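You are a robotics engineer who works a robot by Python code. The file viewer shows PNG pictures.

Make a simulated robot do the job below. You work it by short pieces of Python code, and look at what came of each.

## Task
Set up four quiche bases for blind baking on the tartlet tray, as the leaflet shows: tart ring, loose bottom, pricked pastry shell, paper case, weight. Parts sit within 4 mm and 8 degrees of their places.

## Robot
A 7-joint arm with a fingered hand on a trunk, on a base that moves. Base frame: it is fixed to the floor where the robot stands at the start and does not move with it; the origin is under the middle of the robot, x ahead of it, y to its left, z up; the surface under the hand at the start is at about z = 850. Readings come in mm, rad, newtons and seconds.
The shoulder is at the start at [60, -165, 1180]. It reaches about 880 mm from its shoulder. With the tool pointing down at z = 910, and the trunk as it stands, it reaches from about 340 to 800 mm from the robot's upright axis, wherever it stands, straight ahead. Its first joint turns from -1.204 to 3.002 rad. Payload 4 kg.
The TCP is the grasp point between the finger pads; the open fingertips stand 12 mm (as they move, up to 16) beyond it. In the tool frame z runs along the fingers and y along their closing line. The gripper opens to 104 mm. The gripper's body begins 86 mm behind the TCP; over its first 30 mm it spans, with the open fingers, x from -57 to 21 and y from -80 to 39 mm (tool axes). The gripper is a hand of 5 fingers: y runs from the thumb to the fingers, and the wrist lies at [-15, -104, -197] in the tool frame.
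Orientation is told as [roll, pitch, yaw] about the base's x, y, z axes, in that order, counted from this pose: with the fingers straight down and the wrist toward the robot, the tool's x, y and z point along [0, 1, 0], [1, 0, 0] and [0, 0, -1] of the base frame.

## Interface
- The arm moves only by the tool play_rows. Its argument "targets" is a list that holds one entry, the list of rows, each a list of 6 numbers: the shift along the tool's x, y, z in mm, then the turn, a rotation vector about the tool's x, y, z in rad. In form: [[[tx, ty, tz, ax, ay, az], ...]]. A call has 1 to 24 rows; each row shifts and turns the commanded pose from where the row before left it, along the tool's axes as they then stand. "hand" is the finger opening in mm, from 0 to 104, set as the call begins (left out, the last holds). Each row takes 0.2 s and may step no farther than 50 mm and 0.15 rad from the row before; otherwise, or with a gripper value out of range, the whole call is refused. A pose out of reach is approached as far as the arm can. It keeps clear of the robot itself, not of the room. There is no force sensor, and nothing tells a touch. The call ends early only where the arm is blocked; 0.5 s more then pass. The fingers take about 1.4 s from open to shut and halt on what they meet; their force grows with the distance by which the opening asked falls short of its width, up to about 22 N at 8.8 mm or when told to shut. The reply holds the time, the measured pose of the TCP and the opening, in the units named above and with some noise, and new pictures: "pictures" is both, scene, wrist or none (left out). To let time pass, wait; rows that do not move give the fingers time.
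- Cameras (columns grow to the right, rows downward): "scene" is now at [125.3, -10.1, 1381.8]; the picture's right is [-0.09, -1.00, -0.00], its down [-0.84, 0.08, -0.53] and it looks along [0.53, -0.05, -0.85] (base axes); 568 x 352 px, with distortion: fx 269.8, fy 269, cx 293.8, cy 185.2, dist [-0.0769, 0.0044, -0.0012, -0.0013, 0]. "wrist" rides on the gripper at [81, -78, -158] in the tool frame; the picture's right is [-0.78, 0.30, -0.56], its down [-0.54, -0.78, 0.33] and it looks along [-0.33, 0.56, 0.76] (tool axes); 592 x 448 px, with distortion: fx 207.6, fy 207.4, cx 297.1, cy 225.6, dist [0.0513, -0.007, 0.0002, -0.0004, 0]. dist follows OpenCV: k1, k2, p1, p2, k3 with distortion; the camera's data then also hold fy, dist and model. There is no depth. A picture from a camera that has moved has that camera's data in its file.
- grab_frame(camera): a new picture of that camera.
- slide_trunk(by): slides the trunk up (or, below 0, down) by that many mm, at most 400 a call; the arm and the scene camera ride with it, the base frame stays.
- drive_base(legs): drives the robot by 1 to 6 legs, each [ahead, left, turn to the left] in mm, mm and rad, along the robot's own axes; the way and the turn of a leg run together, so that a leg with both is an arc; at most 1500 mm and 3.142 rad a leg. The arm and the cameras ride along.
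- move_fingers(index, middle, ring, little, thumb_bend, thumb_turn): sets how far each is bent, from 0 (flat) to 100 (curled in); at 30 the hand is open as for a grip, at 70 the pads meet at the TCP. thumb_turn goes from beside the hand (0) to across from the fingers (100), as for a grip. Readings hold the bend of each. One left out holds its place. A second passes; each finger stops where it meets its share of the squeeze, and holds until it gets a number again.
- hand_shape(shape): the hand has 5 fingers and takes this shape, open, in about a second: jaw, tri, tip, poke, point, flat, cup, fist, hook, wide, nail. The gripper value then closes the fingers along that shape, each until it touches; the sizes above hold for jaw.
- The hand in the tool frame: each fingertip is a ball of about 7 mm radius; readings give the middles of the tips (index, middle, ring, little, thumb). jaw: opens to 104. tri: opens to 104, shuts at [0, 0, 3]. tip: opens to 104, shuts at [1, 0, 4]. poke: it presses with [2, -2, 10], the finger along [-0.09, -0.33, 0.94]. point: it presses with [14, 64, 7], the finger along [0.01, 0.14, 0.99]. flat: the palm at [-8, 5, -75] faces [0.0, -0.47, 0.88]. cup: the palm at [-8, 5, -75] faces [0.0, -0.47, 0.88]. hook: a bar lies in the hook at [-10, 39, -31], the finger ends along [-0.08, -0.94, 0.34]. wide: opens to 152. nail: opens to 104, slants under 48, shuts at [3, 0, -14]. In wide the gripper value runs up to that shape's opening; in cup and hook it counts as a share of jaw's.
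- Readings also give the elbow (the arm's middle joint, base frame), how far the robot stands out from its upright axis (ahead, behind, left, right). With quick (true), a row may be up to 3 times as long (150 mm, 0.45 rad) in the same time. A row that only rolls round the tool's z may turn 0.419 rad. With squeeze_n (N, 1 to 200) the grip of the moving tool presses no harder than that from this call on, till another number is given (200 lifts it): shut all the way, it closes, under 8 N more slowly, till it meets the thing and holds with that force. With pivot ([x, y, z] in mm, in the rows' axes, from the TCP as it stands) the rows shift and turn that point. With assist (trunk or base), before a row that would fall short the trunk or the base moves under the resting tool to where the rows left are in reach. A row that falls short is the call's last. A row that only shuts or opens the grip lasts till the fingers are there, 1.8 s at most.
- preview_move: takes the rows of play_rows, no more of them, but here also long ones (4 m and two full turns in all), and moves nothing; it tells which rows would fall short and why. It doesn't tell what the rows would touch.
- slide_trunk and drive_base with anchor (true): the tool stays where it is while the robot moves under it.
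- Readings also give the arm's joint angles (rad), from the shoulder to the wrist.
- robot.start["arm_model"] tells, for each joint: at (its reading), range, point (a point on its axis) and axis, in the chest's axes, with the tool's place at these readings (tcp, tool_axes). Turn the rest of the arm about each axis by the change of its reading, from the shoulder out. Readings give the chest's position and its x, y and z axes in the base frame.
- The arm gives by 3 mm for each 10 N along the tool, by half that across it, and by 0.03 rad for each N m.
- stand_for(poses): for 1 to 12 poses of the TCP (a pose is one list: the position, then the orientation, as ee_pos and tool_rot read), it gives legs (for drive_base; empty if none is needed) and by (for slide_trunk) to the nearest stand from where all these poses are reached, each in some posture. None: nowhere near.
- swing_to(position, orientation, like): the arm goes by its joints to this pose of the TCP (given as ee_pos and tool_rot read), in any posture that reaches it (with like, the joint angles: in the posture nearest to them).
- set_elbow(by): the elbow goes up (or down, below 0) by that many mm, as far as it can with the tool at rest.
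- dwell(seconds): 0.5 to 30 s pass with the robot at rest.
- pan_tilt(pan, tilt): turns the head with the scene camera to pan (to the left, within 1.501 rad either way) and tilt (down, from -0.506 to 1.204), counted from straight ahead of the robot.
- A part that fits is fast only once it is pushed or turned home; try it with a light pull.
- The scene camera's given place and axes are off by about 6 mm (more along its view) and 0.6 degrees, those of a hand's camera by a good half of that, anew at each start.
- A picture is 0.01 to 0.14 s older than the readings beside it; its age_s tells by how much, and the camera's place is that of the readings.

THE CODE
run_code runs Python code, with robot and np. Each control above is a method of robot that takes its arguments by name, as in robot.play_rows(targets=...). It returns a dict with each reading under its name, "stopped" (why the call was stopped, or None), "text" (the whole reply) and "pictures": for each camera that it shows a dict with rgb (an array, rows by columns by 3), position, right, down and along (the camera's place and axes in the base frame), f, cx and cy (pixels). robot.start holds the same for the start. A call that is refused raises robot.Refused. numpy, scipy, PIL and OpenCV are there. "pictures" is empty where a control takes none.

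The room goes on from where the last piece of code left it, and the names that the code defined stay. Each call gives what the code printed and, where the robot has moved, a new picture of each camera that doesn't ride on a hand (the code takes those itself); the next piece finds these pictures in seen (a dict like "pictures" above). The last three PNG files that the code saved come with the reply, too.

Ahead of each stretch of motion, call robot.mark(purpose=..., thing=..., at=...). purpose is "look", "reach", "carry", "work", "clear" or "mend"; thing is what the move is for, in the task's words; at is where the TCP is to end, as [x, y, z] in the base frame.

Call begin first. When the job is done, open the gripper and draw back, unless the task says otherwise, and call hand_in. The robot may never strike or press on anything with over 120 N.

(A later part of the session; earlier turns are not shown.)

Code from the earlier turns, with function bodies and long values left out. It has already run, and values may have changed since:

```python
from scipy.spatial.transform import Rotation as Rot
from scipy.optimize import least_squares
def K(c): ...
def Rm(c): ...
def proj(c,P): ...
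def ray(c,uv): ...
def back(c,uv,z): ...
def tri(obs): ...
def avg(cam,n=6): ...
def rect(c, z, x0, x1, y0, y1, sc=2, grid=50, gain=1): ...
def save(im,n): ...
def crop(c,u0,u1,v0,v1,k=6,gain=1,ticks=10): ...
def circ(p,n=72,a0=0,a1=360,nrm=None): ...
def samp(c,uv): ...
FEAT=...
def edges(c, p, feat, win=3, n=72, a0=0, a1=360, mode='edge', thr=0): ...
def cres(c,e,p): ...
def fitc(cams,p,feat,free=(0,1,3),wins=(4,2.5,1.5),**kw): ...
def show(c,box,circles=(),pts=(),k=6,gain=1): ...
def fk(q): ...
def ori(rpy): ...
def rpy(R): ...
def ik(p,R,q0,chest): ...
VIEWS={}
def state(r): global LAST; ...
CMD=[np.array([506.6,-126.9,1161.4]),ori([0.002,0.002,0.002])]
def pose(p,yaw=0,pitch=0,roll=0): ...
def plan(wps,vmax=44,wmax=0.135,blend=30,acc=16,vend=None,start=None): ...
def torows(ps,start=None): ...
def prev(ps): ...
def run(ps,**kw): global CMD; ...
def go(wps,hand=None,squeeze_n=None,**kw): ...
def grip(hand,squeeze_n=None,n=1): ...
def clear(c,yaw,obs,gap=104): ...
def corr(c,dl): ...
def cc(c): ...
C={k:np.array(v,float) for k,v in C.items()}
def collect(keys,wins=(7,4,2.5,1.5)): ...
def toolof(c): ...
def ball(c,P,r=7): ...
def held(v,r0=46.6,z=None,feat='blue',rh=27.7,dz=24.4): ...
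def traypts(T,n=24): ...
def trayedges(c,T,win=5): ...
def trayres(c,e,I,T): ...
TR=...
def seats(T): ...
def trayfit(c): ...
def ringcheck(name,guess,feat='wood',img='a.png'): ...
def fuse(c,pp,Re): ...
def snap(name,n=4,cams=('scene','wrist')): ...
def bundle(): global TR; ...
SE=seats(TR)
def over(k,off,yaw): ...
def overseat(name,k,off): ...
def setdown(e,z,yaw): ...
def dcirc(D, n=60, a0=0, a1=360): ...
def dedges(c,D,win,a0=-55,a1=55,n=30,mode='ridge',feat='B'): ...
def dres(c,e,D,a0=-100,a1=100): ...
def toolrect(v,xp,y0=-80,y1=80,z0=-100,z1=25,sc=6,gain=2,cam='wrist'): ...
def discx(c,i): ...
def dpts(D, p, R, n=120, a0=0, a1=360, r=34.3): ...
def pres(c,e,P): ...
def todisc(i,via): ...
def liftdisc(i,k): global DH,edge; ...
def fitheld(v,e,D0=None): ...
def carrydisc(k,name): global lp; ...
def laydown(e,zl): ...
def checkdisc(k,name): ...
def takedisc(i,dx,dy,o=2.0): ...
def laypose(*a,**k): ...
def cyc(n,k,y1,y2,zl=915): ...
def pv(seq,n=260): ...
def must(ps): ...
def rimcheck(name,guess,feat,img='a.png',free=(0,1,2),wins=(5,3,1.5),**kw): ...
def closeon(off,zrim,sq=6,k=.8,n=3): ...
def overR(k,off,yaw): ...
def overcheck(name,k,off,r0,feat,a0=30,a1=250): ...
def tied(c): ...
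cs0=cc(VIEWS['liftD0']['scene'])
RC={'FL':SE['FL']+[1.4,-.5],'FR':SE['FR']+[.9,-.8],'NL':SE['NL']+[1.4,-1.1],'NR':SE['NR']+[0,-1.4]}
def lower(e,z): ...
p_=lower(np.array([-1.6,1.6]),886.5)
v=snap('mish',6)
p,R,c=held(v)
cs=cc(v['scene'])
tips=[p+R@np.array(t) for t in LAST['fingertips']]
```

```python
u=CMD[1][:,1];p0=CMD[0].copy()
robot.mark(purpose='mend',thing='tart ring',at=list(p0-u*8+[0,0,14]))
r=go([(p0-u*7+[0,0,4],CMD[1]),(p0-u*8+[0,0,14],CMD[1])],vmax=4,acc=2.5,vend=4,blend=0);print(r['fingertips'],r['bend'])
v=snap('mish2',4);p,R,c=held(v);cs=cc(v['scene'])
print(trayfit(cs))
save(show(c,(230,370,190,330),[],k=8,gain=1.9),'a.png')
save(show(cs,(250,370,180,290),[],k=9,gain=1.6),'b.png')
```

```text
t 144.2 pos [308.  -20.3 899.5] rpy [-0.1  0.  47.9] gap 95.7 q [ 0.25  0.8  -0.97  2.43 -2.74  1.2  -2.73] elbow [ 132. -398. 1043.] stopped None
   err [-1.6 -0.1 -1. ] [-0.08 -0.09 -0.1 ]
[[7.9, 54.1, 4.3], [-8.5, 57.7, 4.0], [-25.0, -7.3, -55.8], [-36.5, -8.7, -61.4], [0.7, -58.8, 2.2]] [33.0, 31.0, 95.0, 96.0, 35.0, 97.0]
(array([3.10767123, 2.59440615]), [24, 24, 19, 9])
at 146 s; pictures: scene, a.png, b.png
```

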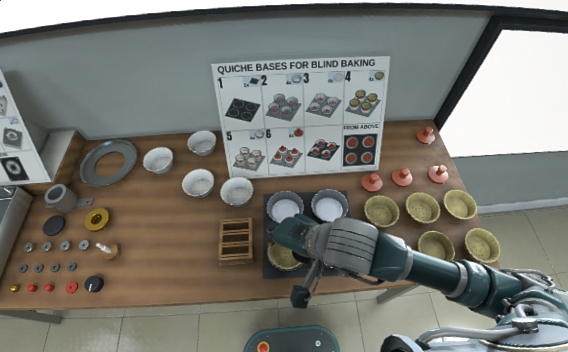

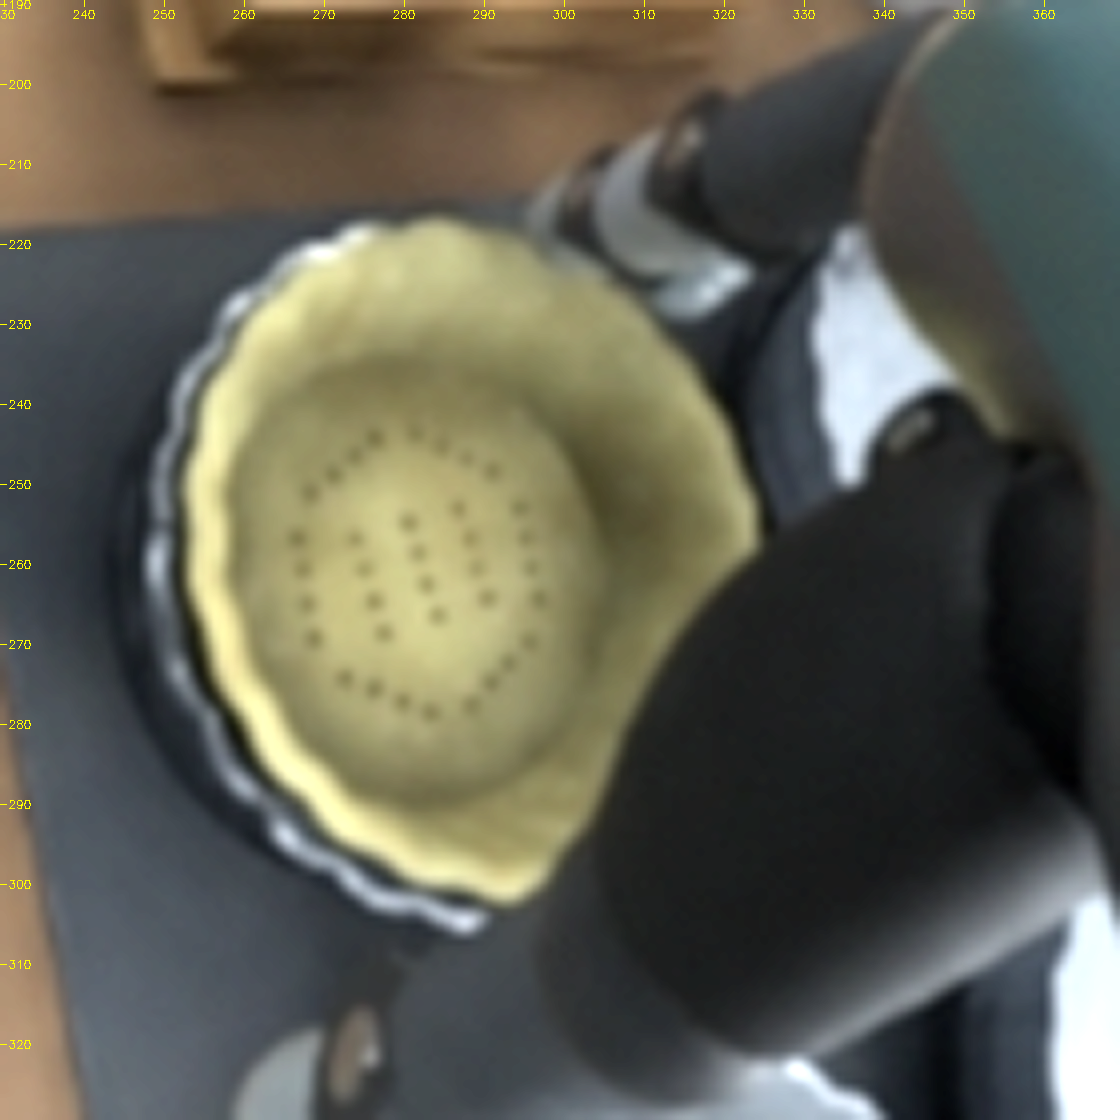

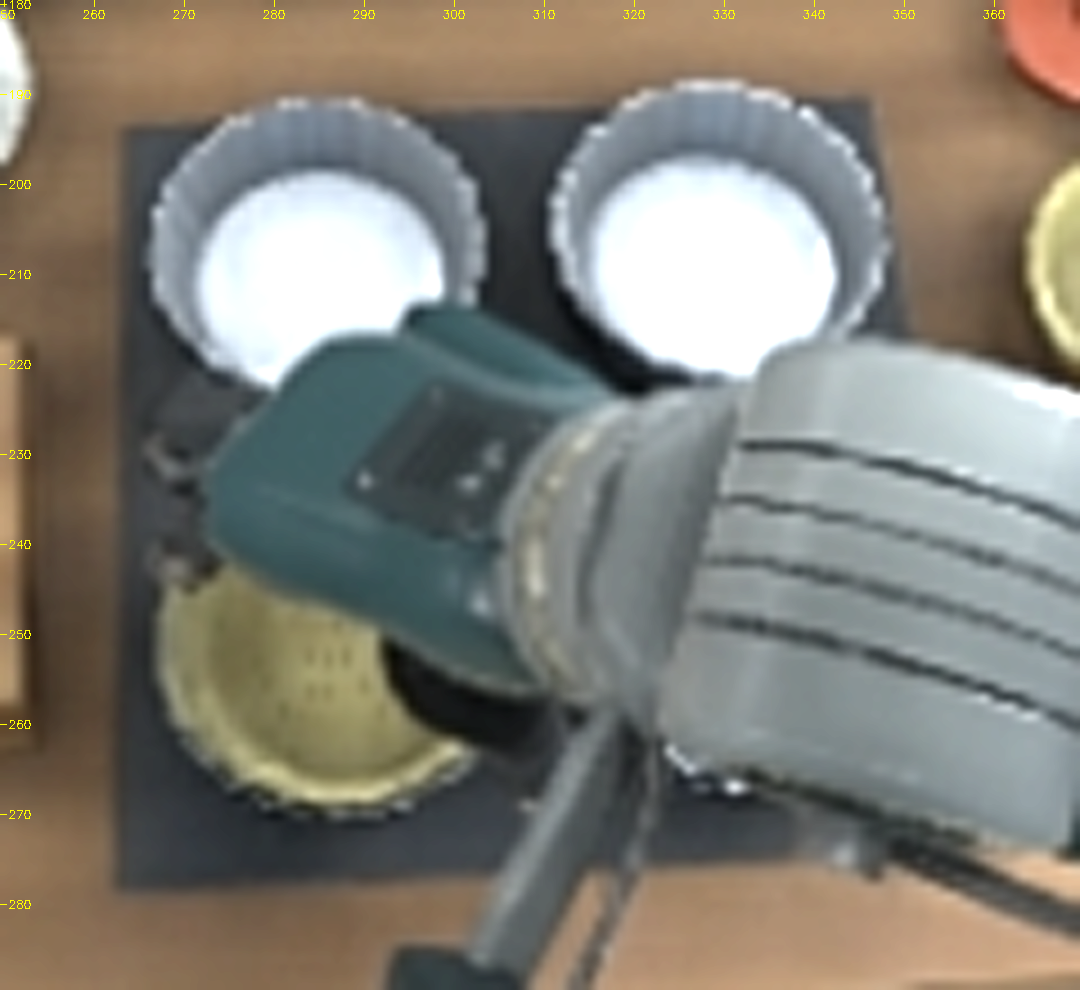

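```python
def tcirc(q,n=120):
    # x,y,z,r,slope_x,slope_y
    t=np.linspace(0,2*np.pi,n);Q=Rot.from_rotvec([q[5],-q[4],0]).as_matrix()
    return q[:3]+(np.c_[np.cos(t),np.sin(t),0*t]*q[3])@Q.T
def fittilt(cams,q0,feat,fixr=True,**kw):
    q,E,m=fitc(cams,q0,feat,free=(0,1,2),wins=(4,2.5,2),**kw)
    def f(x):
        P=tcirc(np.r_[x[:3],q0[3],x[3:]],240);return np.concatenate([pres(c_,e,P) for c_,e in zip(cams,E) if len(e)])
    r=least_squares(f,np.r_[q[:3],0,0],loss='cauchy',f_scale=.5);x=r.x
    return np.r_[x[:3],q0[3],x[3:]],E,np.median(abs(r.fun))
FEAT['yel']=lambda x:(x[...,0]+x[...,1])/2-x[...,2]+2*(x[...,1]-x[...,0])
sh,n=trayfit(c);print(sh,n)
q,E,m=fittilt([c],np.r_[RC['NL']+[3,2.6],879,44.5],'yel',thr=3);print(q[:4].round(1),np.degrees(q[4:]).round(1),m)
save(show(c,(230,370,190,330),[tcirc(q)],E,k=6,gain=1.6),'a.png')
save(rect(c,856,250,400,-90,60,6,grid=10,gain=1.6),'b.png')
```

```text
[1.91453184 1.71001067] [0, 8, 21, 8]
[323.2 -11.3 875.6  44.5] [1.8 0.3] 0.25731661917949156
at 146 s; pictures: a.png, b.png
```

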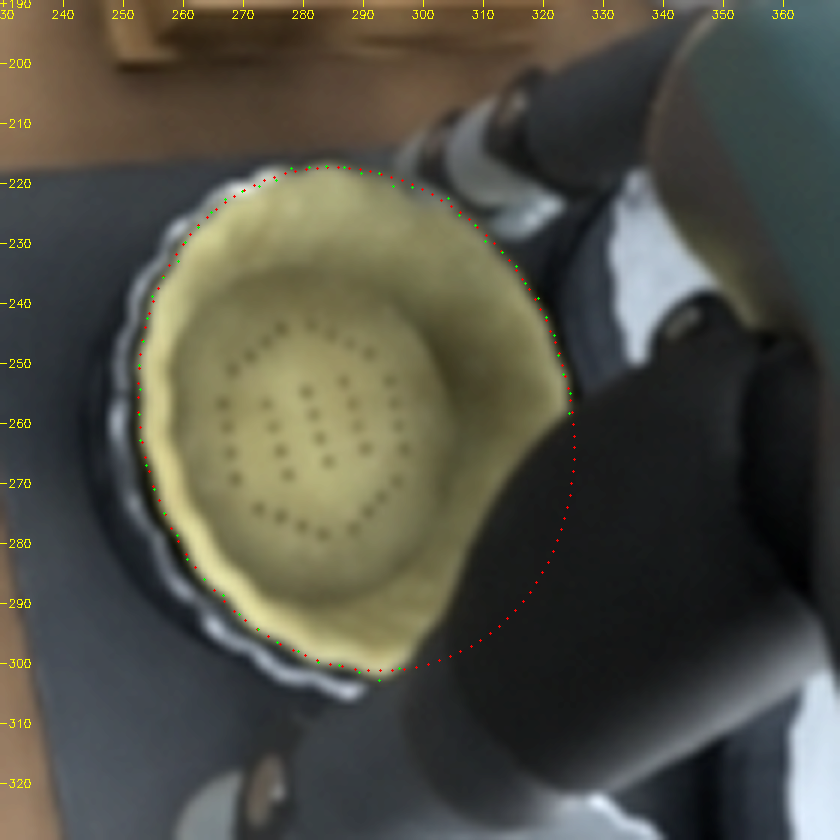

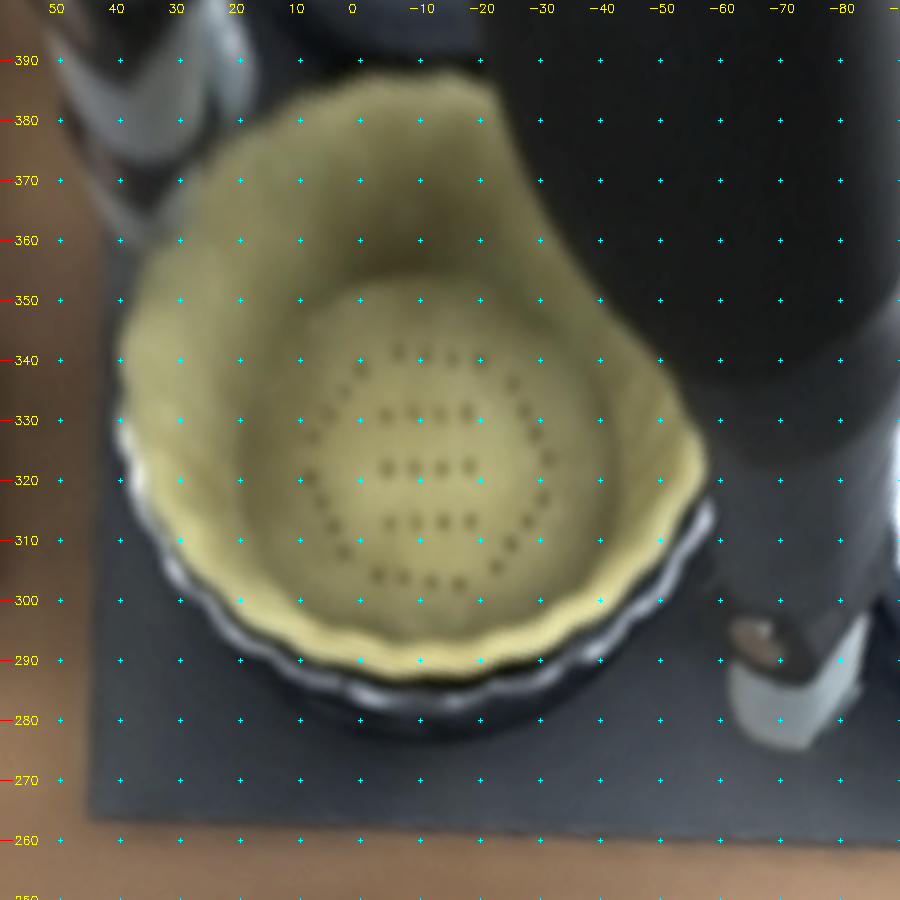

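```python
# prick pattern of this shell, from the level view
dots_level=np.array([(276.5,244.2),(268.2,251.2),(266.6,256.8),(268.8,269.3),(272.6,274.3),(283.4,278.6),(280.6,254.7),(284.2,266.4),(274,256.8),(277.6,268.7),(286.8,253),(290.5,264.3),(281.4,243.6),(291.1,248.3)])
dots_mish=np.array([(290,246.8),(282.7,254.8),(281.8,261),(287.4,274.3),(292.7,279.2),(305.3,282.5),(296.8,257.5),(303.5,269.4),(289.9,260.2),(296.6,272.6),(303.2,254.9),(309.7,266.5),(295.4,246.1),(306.8,249.8)])
dots_low=np.array([(282.3,250.4),(273.5,258.7),(271.6,265.4),(274.5,279.9),(278.9,285.4),(291,290),(287.2,262.4),(291.7,275.7),(279.6,265),(284.3,278.6),(294.2,260),(298.6,272.9),(287.7,249.8),(298.6,254.3)])
P=back(c,dots_level,855.5);ctr=np.r_[P[[6,7]].mean(0)[:2],855.5];print(ctr);Pl=P-ctr
for n,dd in [('lowP0',dots_low),('mish',dots_mish)]:
    p_,R_,c_=held(VIEWS[n])
    r=least_squares(lambda x:(proj(c_,x[:3]+Pl@Rot.from_rotvec(x[3:]).as_matrix().T)-dd).ravel(),np.r_[ctr+[0,0,8],0,0,0]);Q=Rot.from_rotvec(r.x[3:]).as_matrix()
    print(n,r.x[:3].round(1),np.degrees(r.x[3:]).round(1),abs(r.fun).max().round(2))
    for t in np.array(VIEWS[n]['r']['fingertips'])[[0,1,4]]:
        l=Q.T@(p_+R_@t-r.x[:3]);print('   tip radial',np.hypot(*l[:2]).round(1),'above floor',l[2].round(1))
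```

```text
[322.30680234 -11.2421451  855.5       ]
lowP0 [317.4 -15.7 868.5] [-0.3 -0.3  0.8] 0.32
   tip radial 52.5 above floor 14.5
   tip radial 41.0 above floor 15.3
   tip radial 52.9 above floor 15.8
mish [324.4 -13.8 876.9] [-13.8  -0.3   3. ] 0.26
   tip radial 50.2 above floor 21.0
   tip radial 44.9 above floor 16.3
   tip radial 69.5 above floor 1.0
at 146 s; pictures: none, as the robot has not moved
```

```python
ZS=867.5
x,y=C['pNR'][:2]+[.3,-.8];p0=CMD[0].copy()
ps=plan([pose([p0[0]+3,p0[1]-8,914],48),pose([320,-140,914],47),pose([x+5,y+30,918],46),pose([x,y,910],46),pose([x,y,ZS],46)],blend=18,vend=6)
must(ps)
robot.mark(purpose='reach',thing='pricked pastry shell',at=[x,y,ZS])
run(ps,hand=104)
off=rimcheck('atP1',C['pNR'],'yel',thr=3)
def refit_tray(cs):
    T=TR.copy()
    for win in (4,2.5,2):
        e,I=trayedges(cs,T,win);r=least_squares(lambda x:trayres(cs,e,I,np.r_[x,TR[3:]]),T[:3],loss='cauchy',f_scale=.5);T[:3]=r.x
    print('tray',T.round(3),[int((I==i).sum()) for i in range(4)]);return T
cs=cc(VIEWS['atP1']['scene']);TR0=TR.copy();TR=refit_tray(cs);SE=seats(TR);res=[]
for k in SE:
    q,E,m=fitc([cs],[*SE[k],875.4,46.7],'lum',wins=(2.5,1.5),free=(0,1));print(k,SE[k].round(1),(q[:2]-SE[k]).round(1),m.round(2));res.append(q)
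    RC[k]=SE[k]+(q[:2]-SE[k])*.8
q,E,m=fitc([cs],[*SE['NL'],876,44.5],'yel',wins=(2.5,1.5));print('shell',(q[:2]-SE['NL']).round(1),q[3]);res.append(q)
save(show(cs,(255,370,180,285),res,k=9,gain=1.3),'b.png')
```

```text
16 every row is in reach
t 151.7 pos [ 288.2 -486.2  866.6] rpy [ 0.  0. 46.] gap 102.1 q [-0.65  1.96 -0.69  1.61 -2.51 -0.68 -2.62] elbow [ 143. -486. 1364.] stopped None
   err [-2.8 -1.  -0.9] [ 0.    0.   -0.05]
rim [ 286.9 -488.8  873.    44.5] 0.25 in tool [-0.7 -2.4 -7.1]
tray [375.619 -67.659  -0.035 848.274 112.945] [21, 23, 24, 24]
FL [433.9 -13.3] [ 1.6 -0.9] 0.18
FR [ 430. -126.] [ 1.  -1.4] 0.17
NL [321.2  -9.3] [-0.1 -2.2] 0.25
NR [ 317.3 -122.1] [-0.  -1.6] 0.16
shell [ 1.6 -1.9] 44.9188264484608
at 152 s; pictures: scene, a.png, b.png
```

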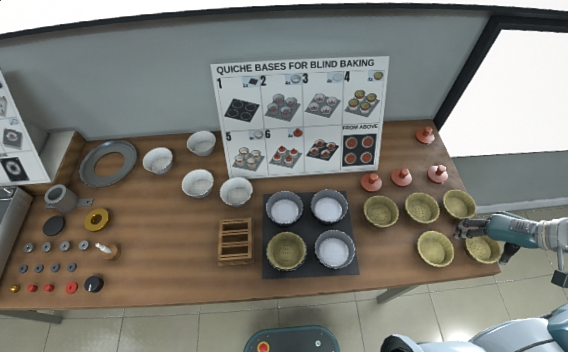

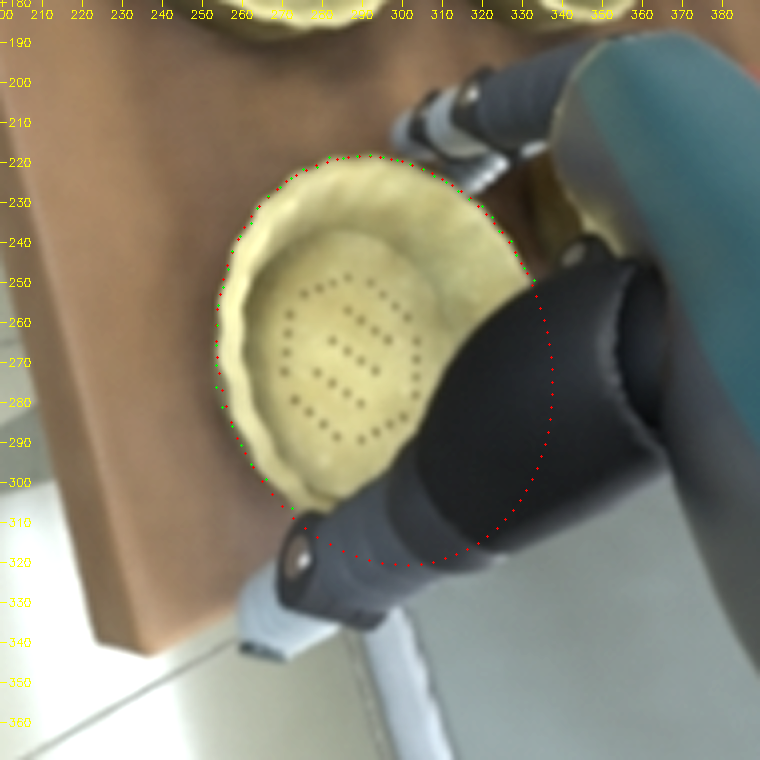

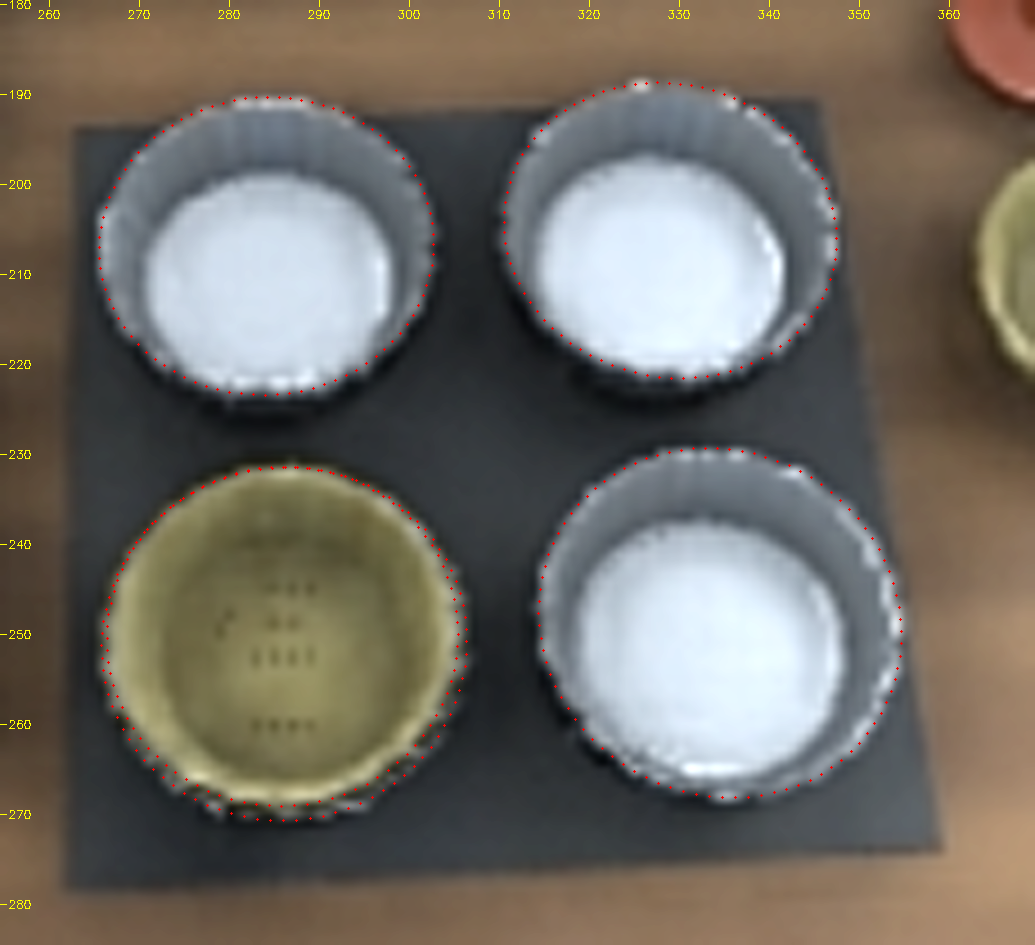

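```python
r=grip(80,squeeze_n=8,n=3)
off=rimcheck('gP1',C['pNR']+[-3.5,-4,0,0],'yel',thr=3)
print([np.hypot(*(np.array(t[:2])-off[:2])).round(1) for t in np.array(r['fingertips'])[[0,1,4]]])
```

```text
t 153.4 pos [ 289.4 -486.2  866.2] rpy [ 0.  -0.1 46. ] gap 79.9 q [-0.64  1.96 -0.7   1.62 -2.51 -0.68 -2.62] elbow [ 141. -486. 1366.] stopped None
   err [-1.6 -1.  -1.3] [ 0.08 -0.08 -0.05]
   tips [[7.8, 47.7, 4.0], [-8.3, 45.7, 3.4], [-24.7, -6.5, -61.7], [-36.4, -7.7, -67.8], [0.3, -48.1, 3.2]] bend [39.0, 40.0, 100.0, 100.0, 39.0, 99.0]
rim [ 291.5 -485.7  871.5   44.5] 0.28 in tool [-1.5  2.3 -5.5]
[np.float64(46.4), np.float64(43.9), np.float64(50.4)]
at 153 s; pictures: scene, a.png
```

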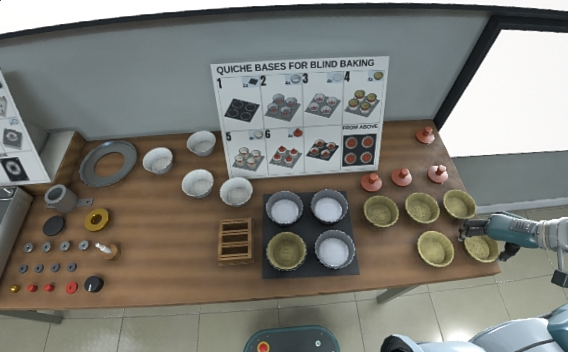

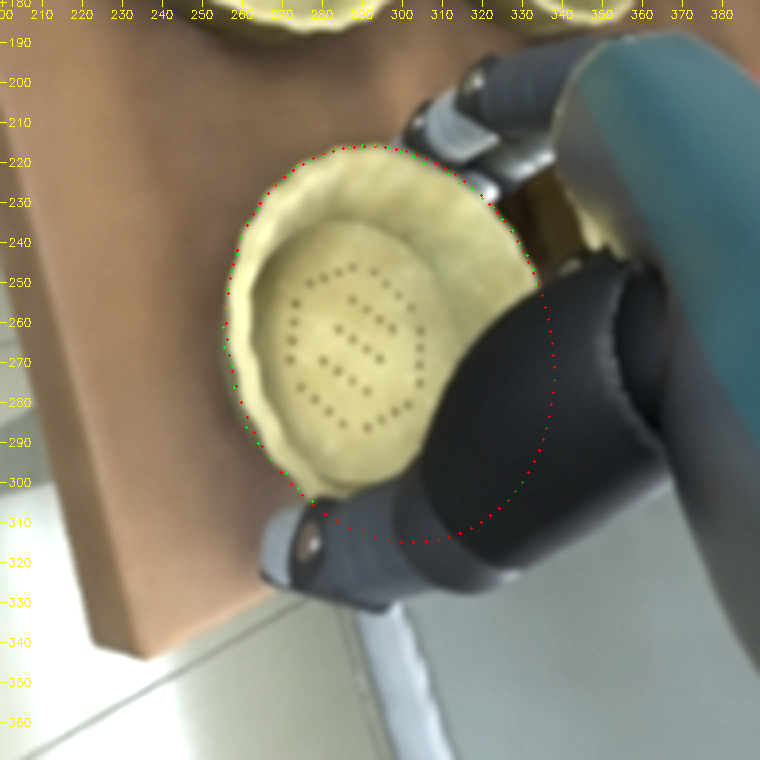

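```python
def liftcheck(name,off,r0,feat,z=885,**kw):
    p0=CMD[0].copy();r=go([(np.r_[p0[:2],z],CMD[1])],vmax=9,acc=4,vend=9)
    v=snap(name,2);p,R,c=held(v)
    o2=rimcheck(name,np.r_[p+R@off,r0],feat,**kw)
    assert np.linalg.norm(o2-off)<5,'slipped'
    return o2
robot.mark(purpose='carry',thing='pricked pastry shell',at=[*RC['NR'],889.5])
off=liftcheck('liftP1',off,44.5,'yel',thr=3)
p0=CMD[0].copy();sx,sy=overR('NR',off,46)
ps=plan([pose([p0[0]+2,p0[1],912],46),pose([sx,sy-12,912],46),pose([sx,sy,898],46)],blend=16,vmax=36,acc=10,vend=8)
must(ps);run(ps)
e1,e2=overcheck('preP1','NR',off,44.5,'yel')
```

```text
t 154.5 pos [ 288.3 -483.5  885.8] rpy [ 0.1 -0.2 46.2] gap 79.6 q [-0.58  2.01 -0.76  1.66 -2.48 -0.7  -2.63] elbow [ 142. -474. 1384.] stopped None
   err [-2.7  1.7  0.8] [ 0.16 -0.08  0.18]
rim [ 289.9 -482.8  889.8   44.5] 0.36 in tool [-1.4  2.3 -4.5]
14 every row is in reach
t 157.8 pos [ 309.7 -120.5  899.9] rpy [ 0.   0.1 46. ] gap 80.4 q [ 0.01  1.17 -0.68  2.45 -2.53  0.88 -2.82] elbow [  76. -473. 1133.] stopped None
   err [-4.9  3.6  1.9] [-0.04  0.04 -0.05]
held rim [ 312.5 -119.3  903.9   44.5] 0.48 [-1.7  2.8 -4.5] tray [-1.6  0.8] [0, 9, 24, 5] off wrist [-3.1  3.3]
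scene [ 313.7 -120.6  903.9   44.5] 0.38 off scene [-3.6  2.7]
at 158 s; pictures: scene, a.png, b.png
```

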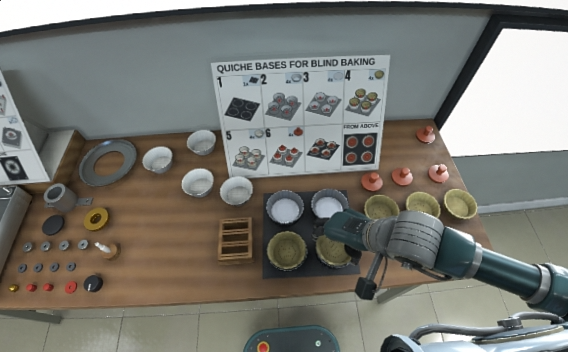

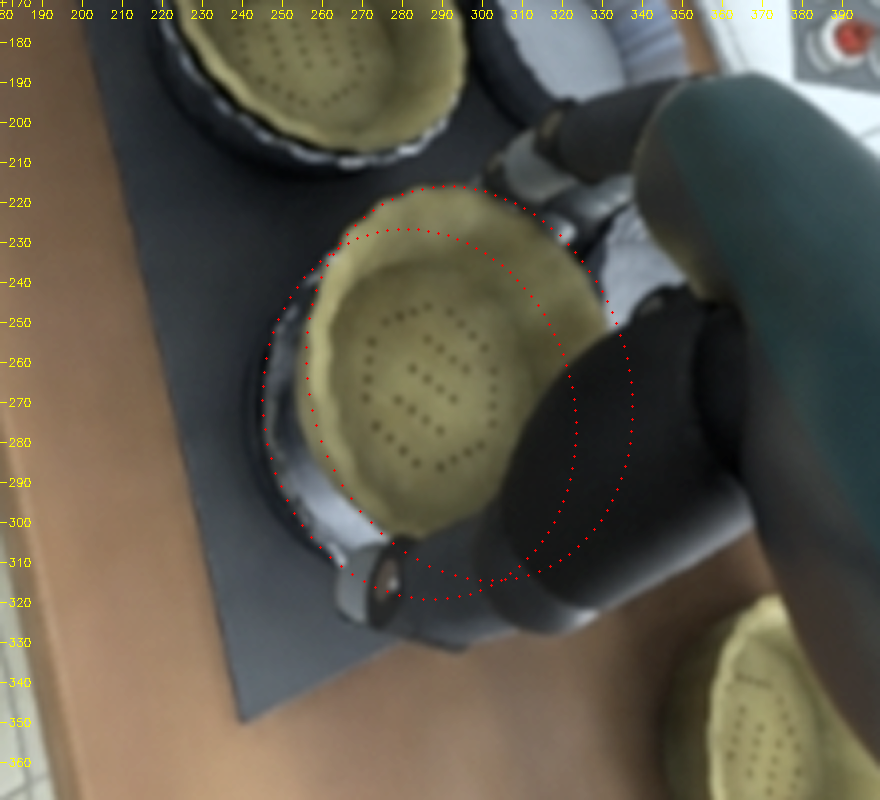

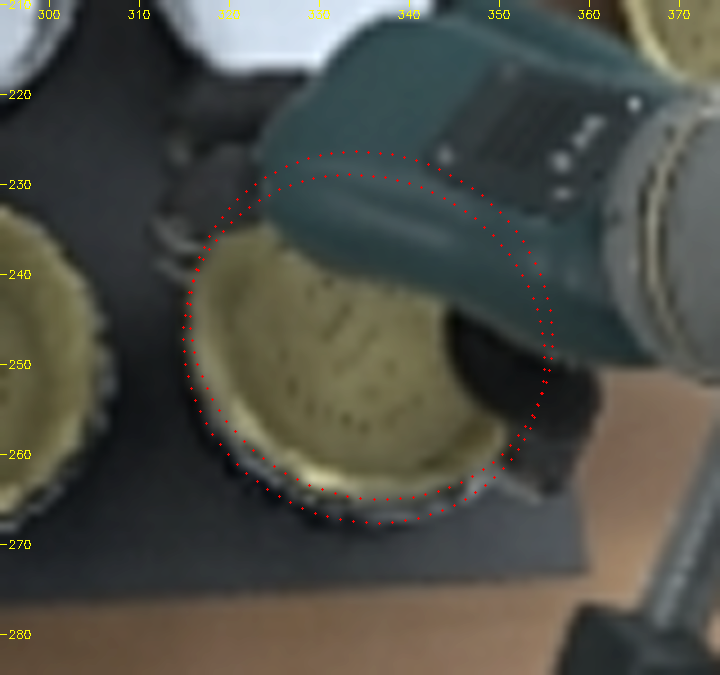

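```python
p_=lower((e1+e2)/2*.7,888.5)
e1,e2=overcheck('lowP1','NR',off,44.5,'yel')
```

```text
t 159.1 pos [ 316.1 -123.2  890.5] rpy [ 0.  0. 46.] gap 77.5 q [ 0.01  1.16 -0.7   2.41 -2.53  0.86 -2.84] elbow [  75. -468. 1128.] stopped None
   err [-0.9  3.   2. ] [ 0.    0.   -0.05]
held rim [ 318.4 -123.7  893.9   44.5] 0.55 [-1.9  2.1 -4.5] tray [-0.2 -0.4] [0, 10, 24, 4] off wrist [1.4 0.1]
scene [ 318.5 -123.   893.9   44.5] 0.31 off scene [1.2 0.4]
at 159 s; pictures: scene, a.png, b.png
```

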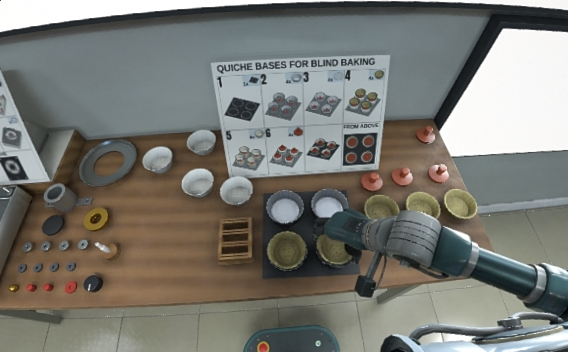

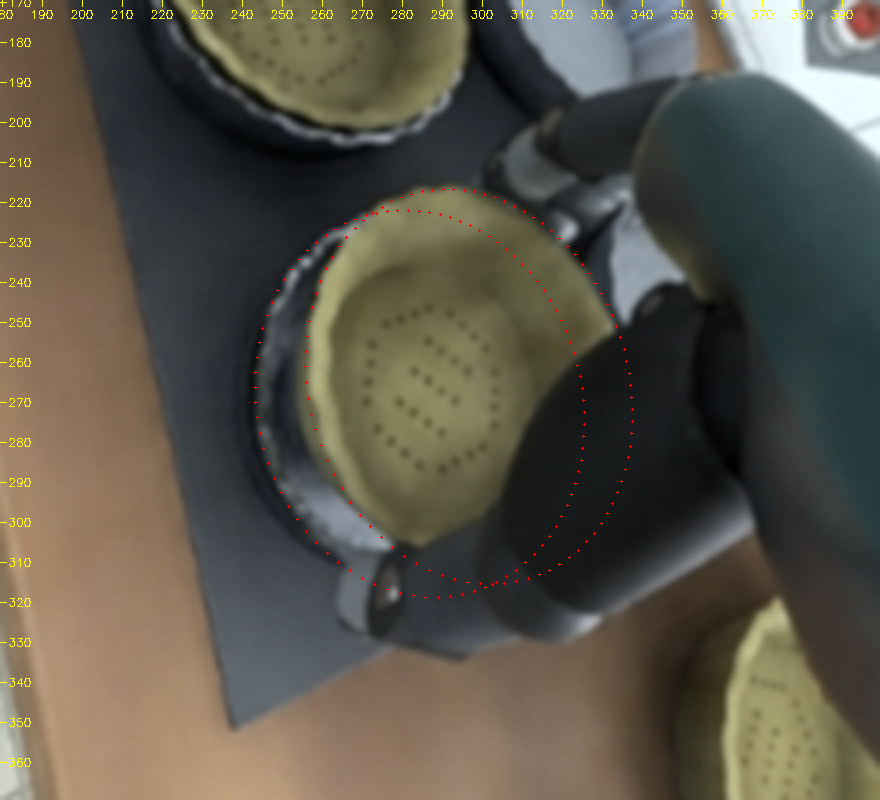

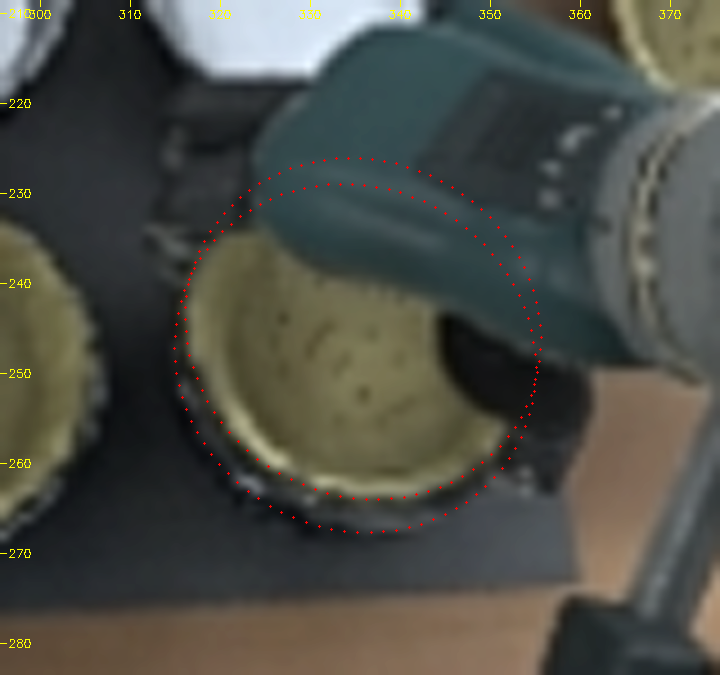

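```python
def seated(name,k,z,r0,feat,**kw):
    v=snap(name,3);p,R,c=held(v);sh,n=trayfit(c)
    q,E,m=fittilt([c],np.r_[RC[k]+sh,z,r0],feat,**kw);print('seated',(q[:2]-sh-SE[k]).round(1),q[2].round(1),np.degrees(q[4:]).round(1),m.round(2),'tray',sh.round(1),'scene tray',trayfit(cc(v['scene']))[0].round(1))
    save(show(c,(200,380,180,350),[tcirc(q)],k=5,gain=1.3),'a.png')
robot.mark(purpose='clear',thing='pricked pastry shell',at=[p_[0],p_[1],912])
grip(100)
seated('relP1','NR',876,44.5,'yel',thr=3)
```

```text
t 160.7 pos [ 315.9 -123.3  890.1] rpy [ 0.  0. 46.] gap 95.6 q [ 0.01  1.16 -0.7   2.41 -2.53  0.86 -2.84] elbow [  75. -468. 1128.] stopped None
   err [-1.1  2.9  1.6] [ 0.    0.   -0.05]
   tips [[9.3, 56.6, 3.6], [-8.9, 58.1, 4.5], [-24.8, -6.4, -55.0], [-35.1, -8.3, -62.4], [0.8, -58.1, 2.0]] bend [33.0, 32.0, 95.0, 96.0, 34.0, 98.0]
seated [ 1.5 -1.1] 873.2 [1.3 1.1] 0.36 tray [-0.2 -0.2] scene tray [ 0.  -0.2]
at 161 s; pictures: scene, a.png
```

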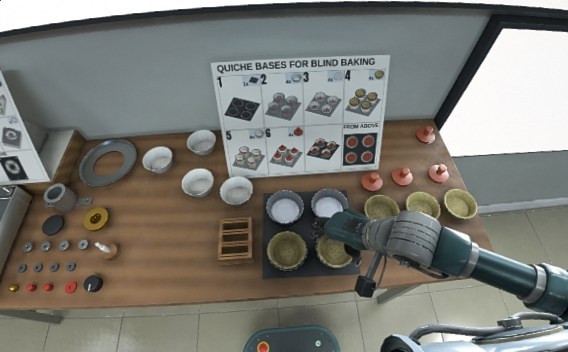

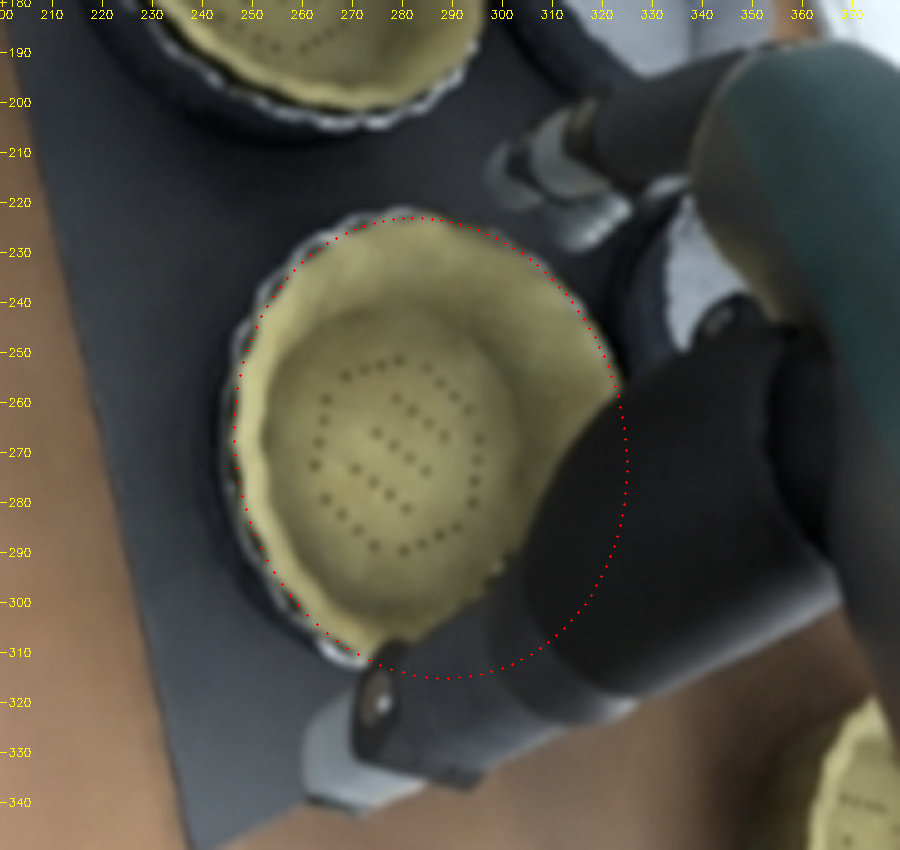

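```python
up=[pose([CMD[0][0],CMD[0][1],910],46)]
for opt in [[('pFL','FL',46,44),('pFM','FR',46,44)],[('pFL','FL',46,44),('pFM','FR',-40,-40)],[('pFL','FL',-40,-40),('pFM','FR',-40,-40)],[('pFM','FR',46,44),('pFL','FL',40,44)],[('pFL','FR',46,44),('pFM','FL',40,44)]]:
    print(opt);pv(up+sum([cyc(*o,zl=912) for o in opt],[]),150)
```

```text
[('pFL', 'FL', 46, 44), ('pFM', 'FR', 46, 44)]
would fall short: row 2, 3, 4, 8, 9, 10, 11 (row 2: joint 3, 7 at its end (1 is at the shoulder); short by 33.0 mm and 0.017 rad; another posture of t
[('pFL', 'FL', 46, 44), ('pFM', 'FR', -40, -40)]
would fall short: row 2, 3, 4 (row 2: joint 3, 7 at its end (1 is at the shoulder); short by 33.0 mm and 0.017 rad; another posture of the arm reaches
[('pFL', 'FL', -40, -40), ('pFM', 'FR', -40, -40)]
would fall short: row 2 (row 2: joint 5 at its end (1 is at the shoulder); short by 72.0 mm and 0.681 rad; another posture of the arm reaches the last
[('pFM', 'FR', 46, 44), ('pFL', 'FL', 40, 44)]
would fall short: row 2, 3, 4, 5 (row 2: joint 7 at its end (1 is at the shoulder); short by 160.0 mm and 0.0 rad; another posture of the arm reaches 
[('pFL', 'FR', 46, 44), ('pFM', 'FL', 40, 44)]
would fall short: row 2, 3, 4, 8, 9, 10, 11 (row 2: joint 3, 7 at its end (1 is at the shoulder); short by 33.0 mm and 0.017 rad; another posture of t
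at 161 s; pictures: scene
```

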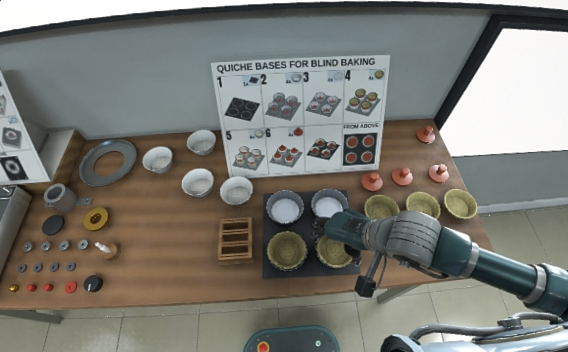

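```python
for via in [[],[pose([390,-160,915],35)],[pose([400,-230,915],15)]]:
  for opt in [[('pFL','FL',30,30),('pFM','FR',30,30)],[('pFL','FL',30,30),('pFM','FR',-35,-35)],[('pFL','FL',-40,-40),('pFM','FR',-40,-40)]]:
    print(len(via),opt);pv(up+via+sum([cyc(*o,zl=912) for o in opt],[]),110)
```

```text
0 [('pFL', 'FL', 30, 30), ('pFM', 'FR', 30, 30)]
would fall short: row 11, 12, 13 (row 11: joint 1, 5 at its end (1 is at the shoulder); short by 58.0 mm and 0
0 [('pFL', 'FL', 30, 30), ('pFM', 'FR', -35, -35)]
every row is in reach
0 [('pFL', 'FL', -40, -40), ('pFM', 'FR', -40, -40)]
would fall short: row 2 (row 2: joint 5 at its end (1 is at the shoulder); short by 72.0 mm and 0.681 rad; ano
1 [('pFL', 'FL', 30, 30), ('pFM', 'FR', 30, 30)]
would fall short: row 12, 13, 14 (row 12: joint 1, 5 at its end (1 is at the shoulder); short by 58.0 mm and 0
1 [('pFL', 'FL', 30, 30), ('pFM', 'FR', -35, -35)]
every row is in reach
1 [('pFL', 'FL', -40, -40), ('pFM', 'FR', -40, -40)]
every row is in reach
1 [('pFL', 'FL', 30, 30), ('pFM', 'FR', 30, 30)]
would fall short: row 12, 13, 14 (row 12: joint 1, 5 at its end (1 is at the shoulder); short by 49.0 mm and 0
1 [('pFL', 'FL', 30, 30), ('pFM', 'FR', -35, -35)]
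every row is in reach
1 [('pFL', 'FL', -40, -40), ('pFM', 'FR', -40, -40)]
every row is in reach
at 161 s; pictures: scene
```

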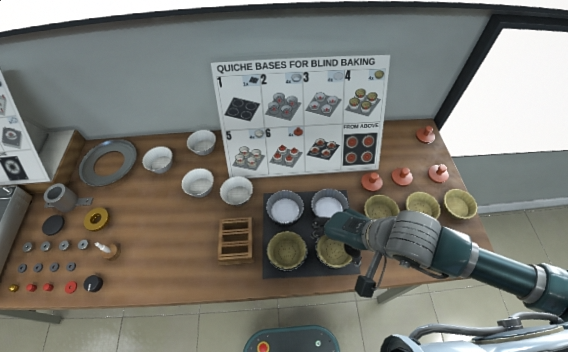

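```python
def toshell(n,yaw,via,name):
    x,y=C[n][:2]+[0.3,-.9]
    ps=plan(via+[pose([x,y,908],yaw),pose([x,y,ZS],yaw)],blend=18,vend=6);must(ps)
    robot.mark(purpose='reach',thing='pricked pastry shell',at=[x,y,ZS])
    run(ps,hand=104)
    return rimcheck(name,C[n],'yel',thr=3)
def takeshell(n,off,name):
    assert abs(off[0])<5 and abs(off[1])<5 and -9<off[2]<-2.5,'place'
    r=grip(80,squeeze_n=8,n=3)
    off=rimcheck(name,C[n],'yel',thr=3,img='b.png')
    print([np.hypot(*(np.array(t[:2])-off[:2])).round(1) for t in np.array(r['fingertips'])[[0,1,4]]]);return off
off=toshell('pFL',31,[pose([CMD[0][0]+3,CMD[0][1],912],46),pose([385,-200,915],35)],'atP2')
off=takeshell('pFL',off,'gP2')
```

```text
10 every row is in reach
t 163.0 pos [ 403.2 -257.2  866.5] rpy [ 0.3  0.  31.1] gap 96.3 q [ 0.04  1.33 -0.61  2.08 -2.24  0.58 -2.9 ] elbow [  80. -492. 1187.] stopped None
   err [-2.5  0.2 -1. ] [0.25 0.15 0.05]
rim [ 405.6 -257.5  871.8   44.5] 0.35 in tool [-2.1  1.7 -5.3]
t 166.1 pos [ 403.2 -257.2  867. ] rpy [ 0.3  0.  31.1] gap 77.3 q [ 0.03  1.33 -0.61  2.08 -2.24  0.58 -2.9 ] elbow [  77. -492. 1187.] stopped None
   err [-2.5  0.2 -0.5] [0.25 0.15 0.05]
   tips [[8.6, 46.7, 3.6], [-9.6, 46.6, 3.9], [-24.3, -6.2, -58.9], [-34.7, -8.4, -64.1], [0.2, -46.6, 3.7]] bend [39.0, 39.0, 98.0, 99.0, 41.0, 99.0]
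rim [ 406.2 -257.2  872.2   44.5] 0.46 in tool [-2.2  2.4 -5.5]
[np.float64(45.6), np.float64(44.8), np.float64(49.0)]
at 166 s; pictures: scene, a.png, b.png
```

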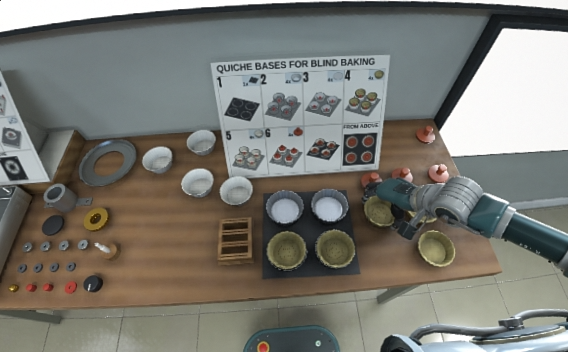

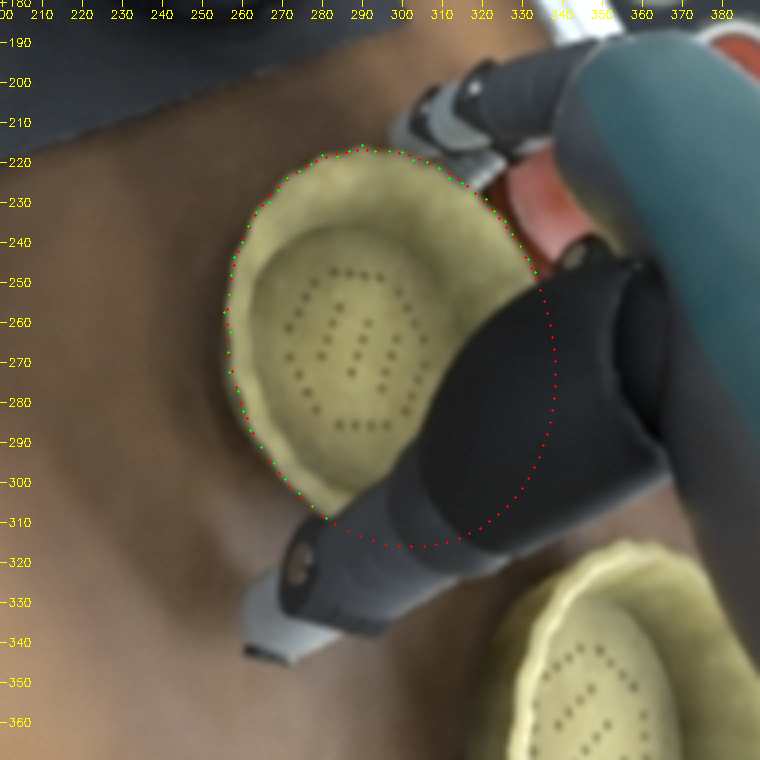

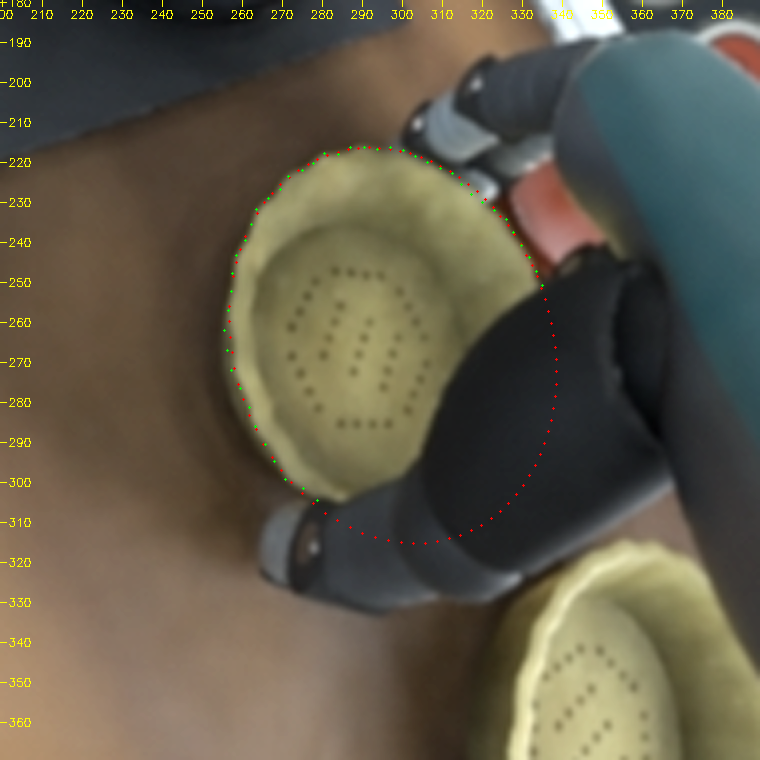

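```python
def carryshell(k,off,yaw,name):
    p0=CMD[0].copy();sx,sy=overR(k,off,yaw)+[1.2,-1.2];y0=np.degrees(rpy(CMD[1])[2])
    ps=plan([pose([p0[0],p0[1],912],y0),pose([sx,sy-12,913],yaw),pose([sx,sy,898],yaw)],blend=16,vmax=36,acc=6,vend=8);must(ps)
    robot.mark(purpose='carry',thing='pricked pastry shell',at=[sx,sy,889])
    run(ps)
    return overcheck(name,k,off,44.5,'yel')
e1,e2=carryshell('FL',off,20,'preP2')
```

```text
13 every row is in reach
t 169.7 pos [431.9 -12.3 900.2] rpy [ 0.1 -0.1 19.9] gap 77.4 q [ 0.47  0.6  -0.99  2.15 -2.86  1.38 -2.34] elbow [ 200. -340. 1024.] stopped None
   err [-1.5  1.6  2.2] [ 0.15 -0.07 -0.12]
held rim [437.1 -13.9 905.4  44.5] 0.38 [-3.8  3.9 -5.5] tray [-0.5 -0.7] [1, 24, 3, 3] off wrist [2.3 0.7]
scene [435.  -11.  905.4  44.5] 0.59 off scene [-0.2  2.9]
at 170 s; pictures: scene, a.png, b.png
```

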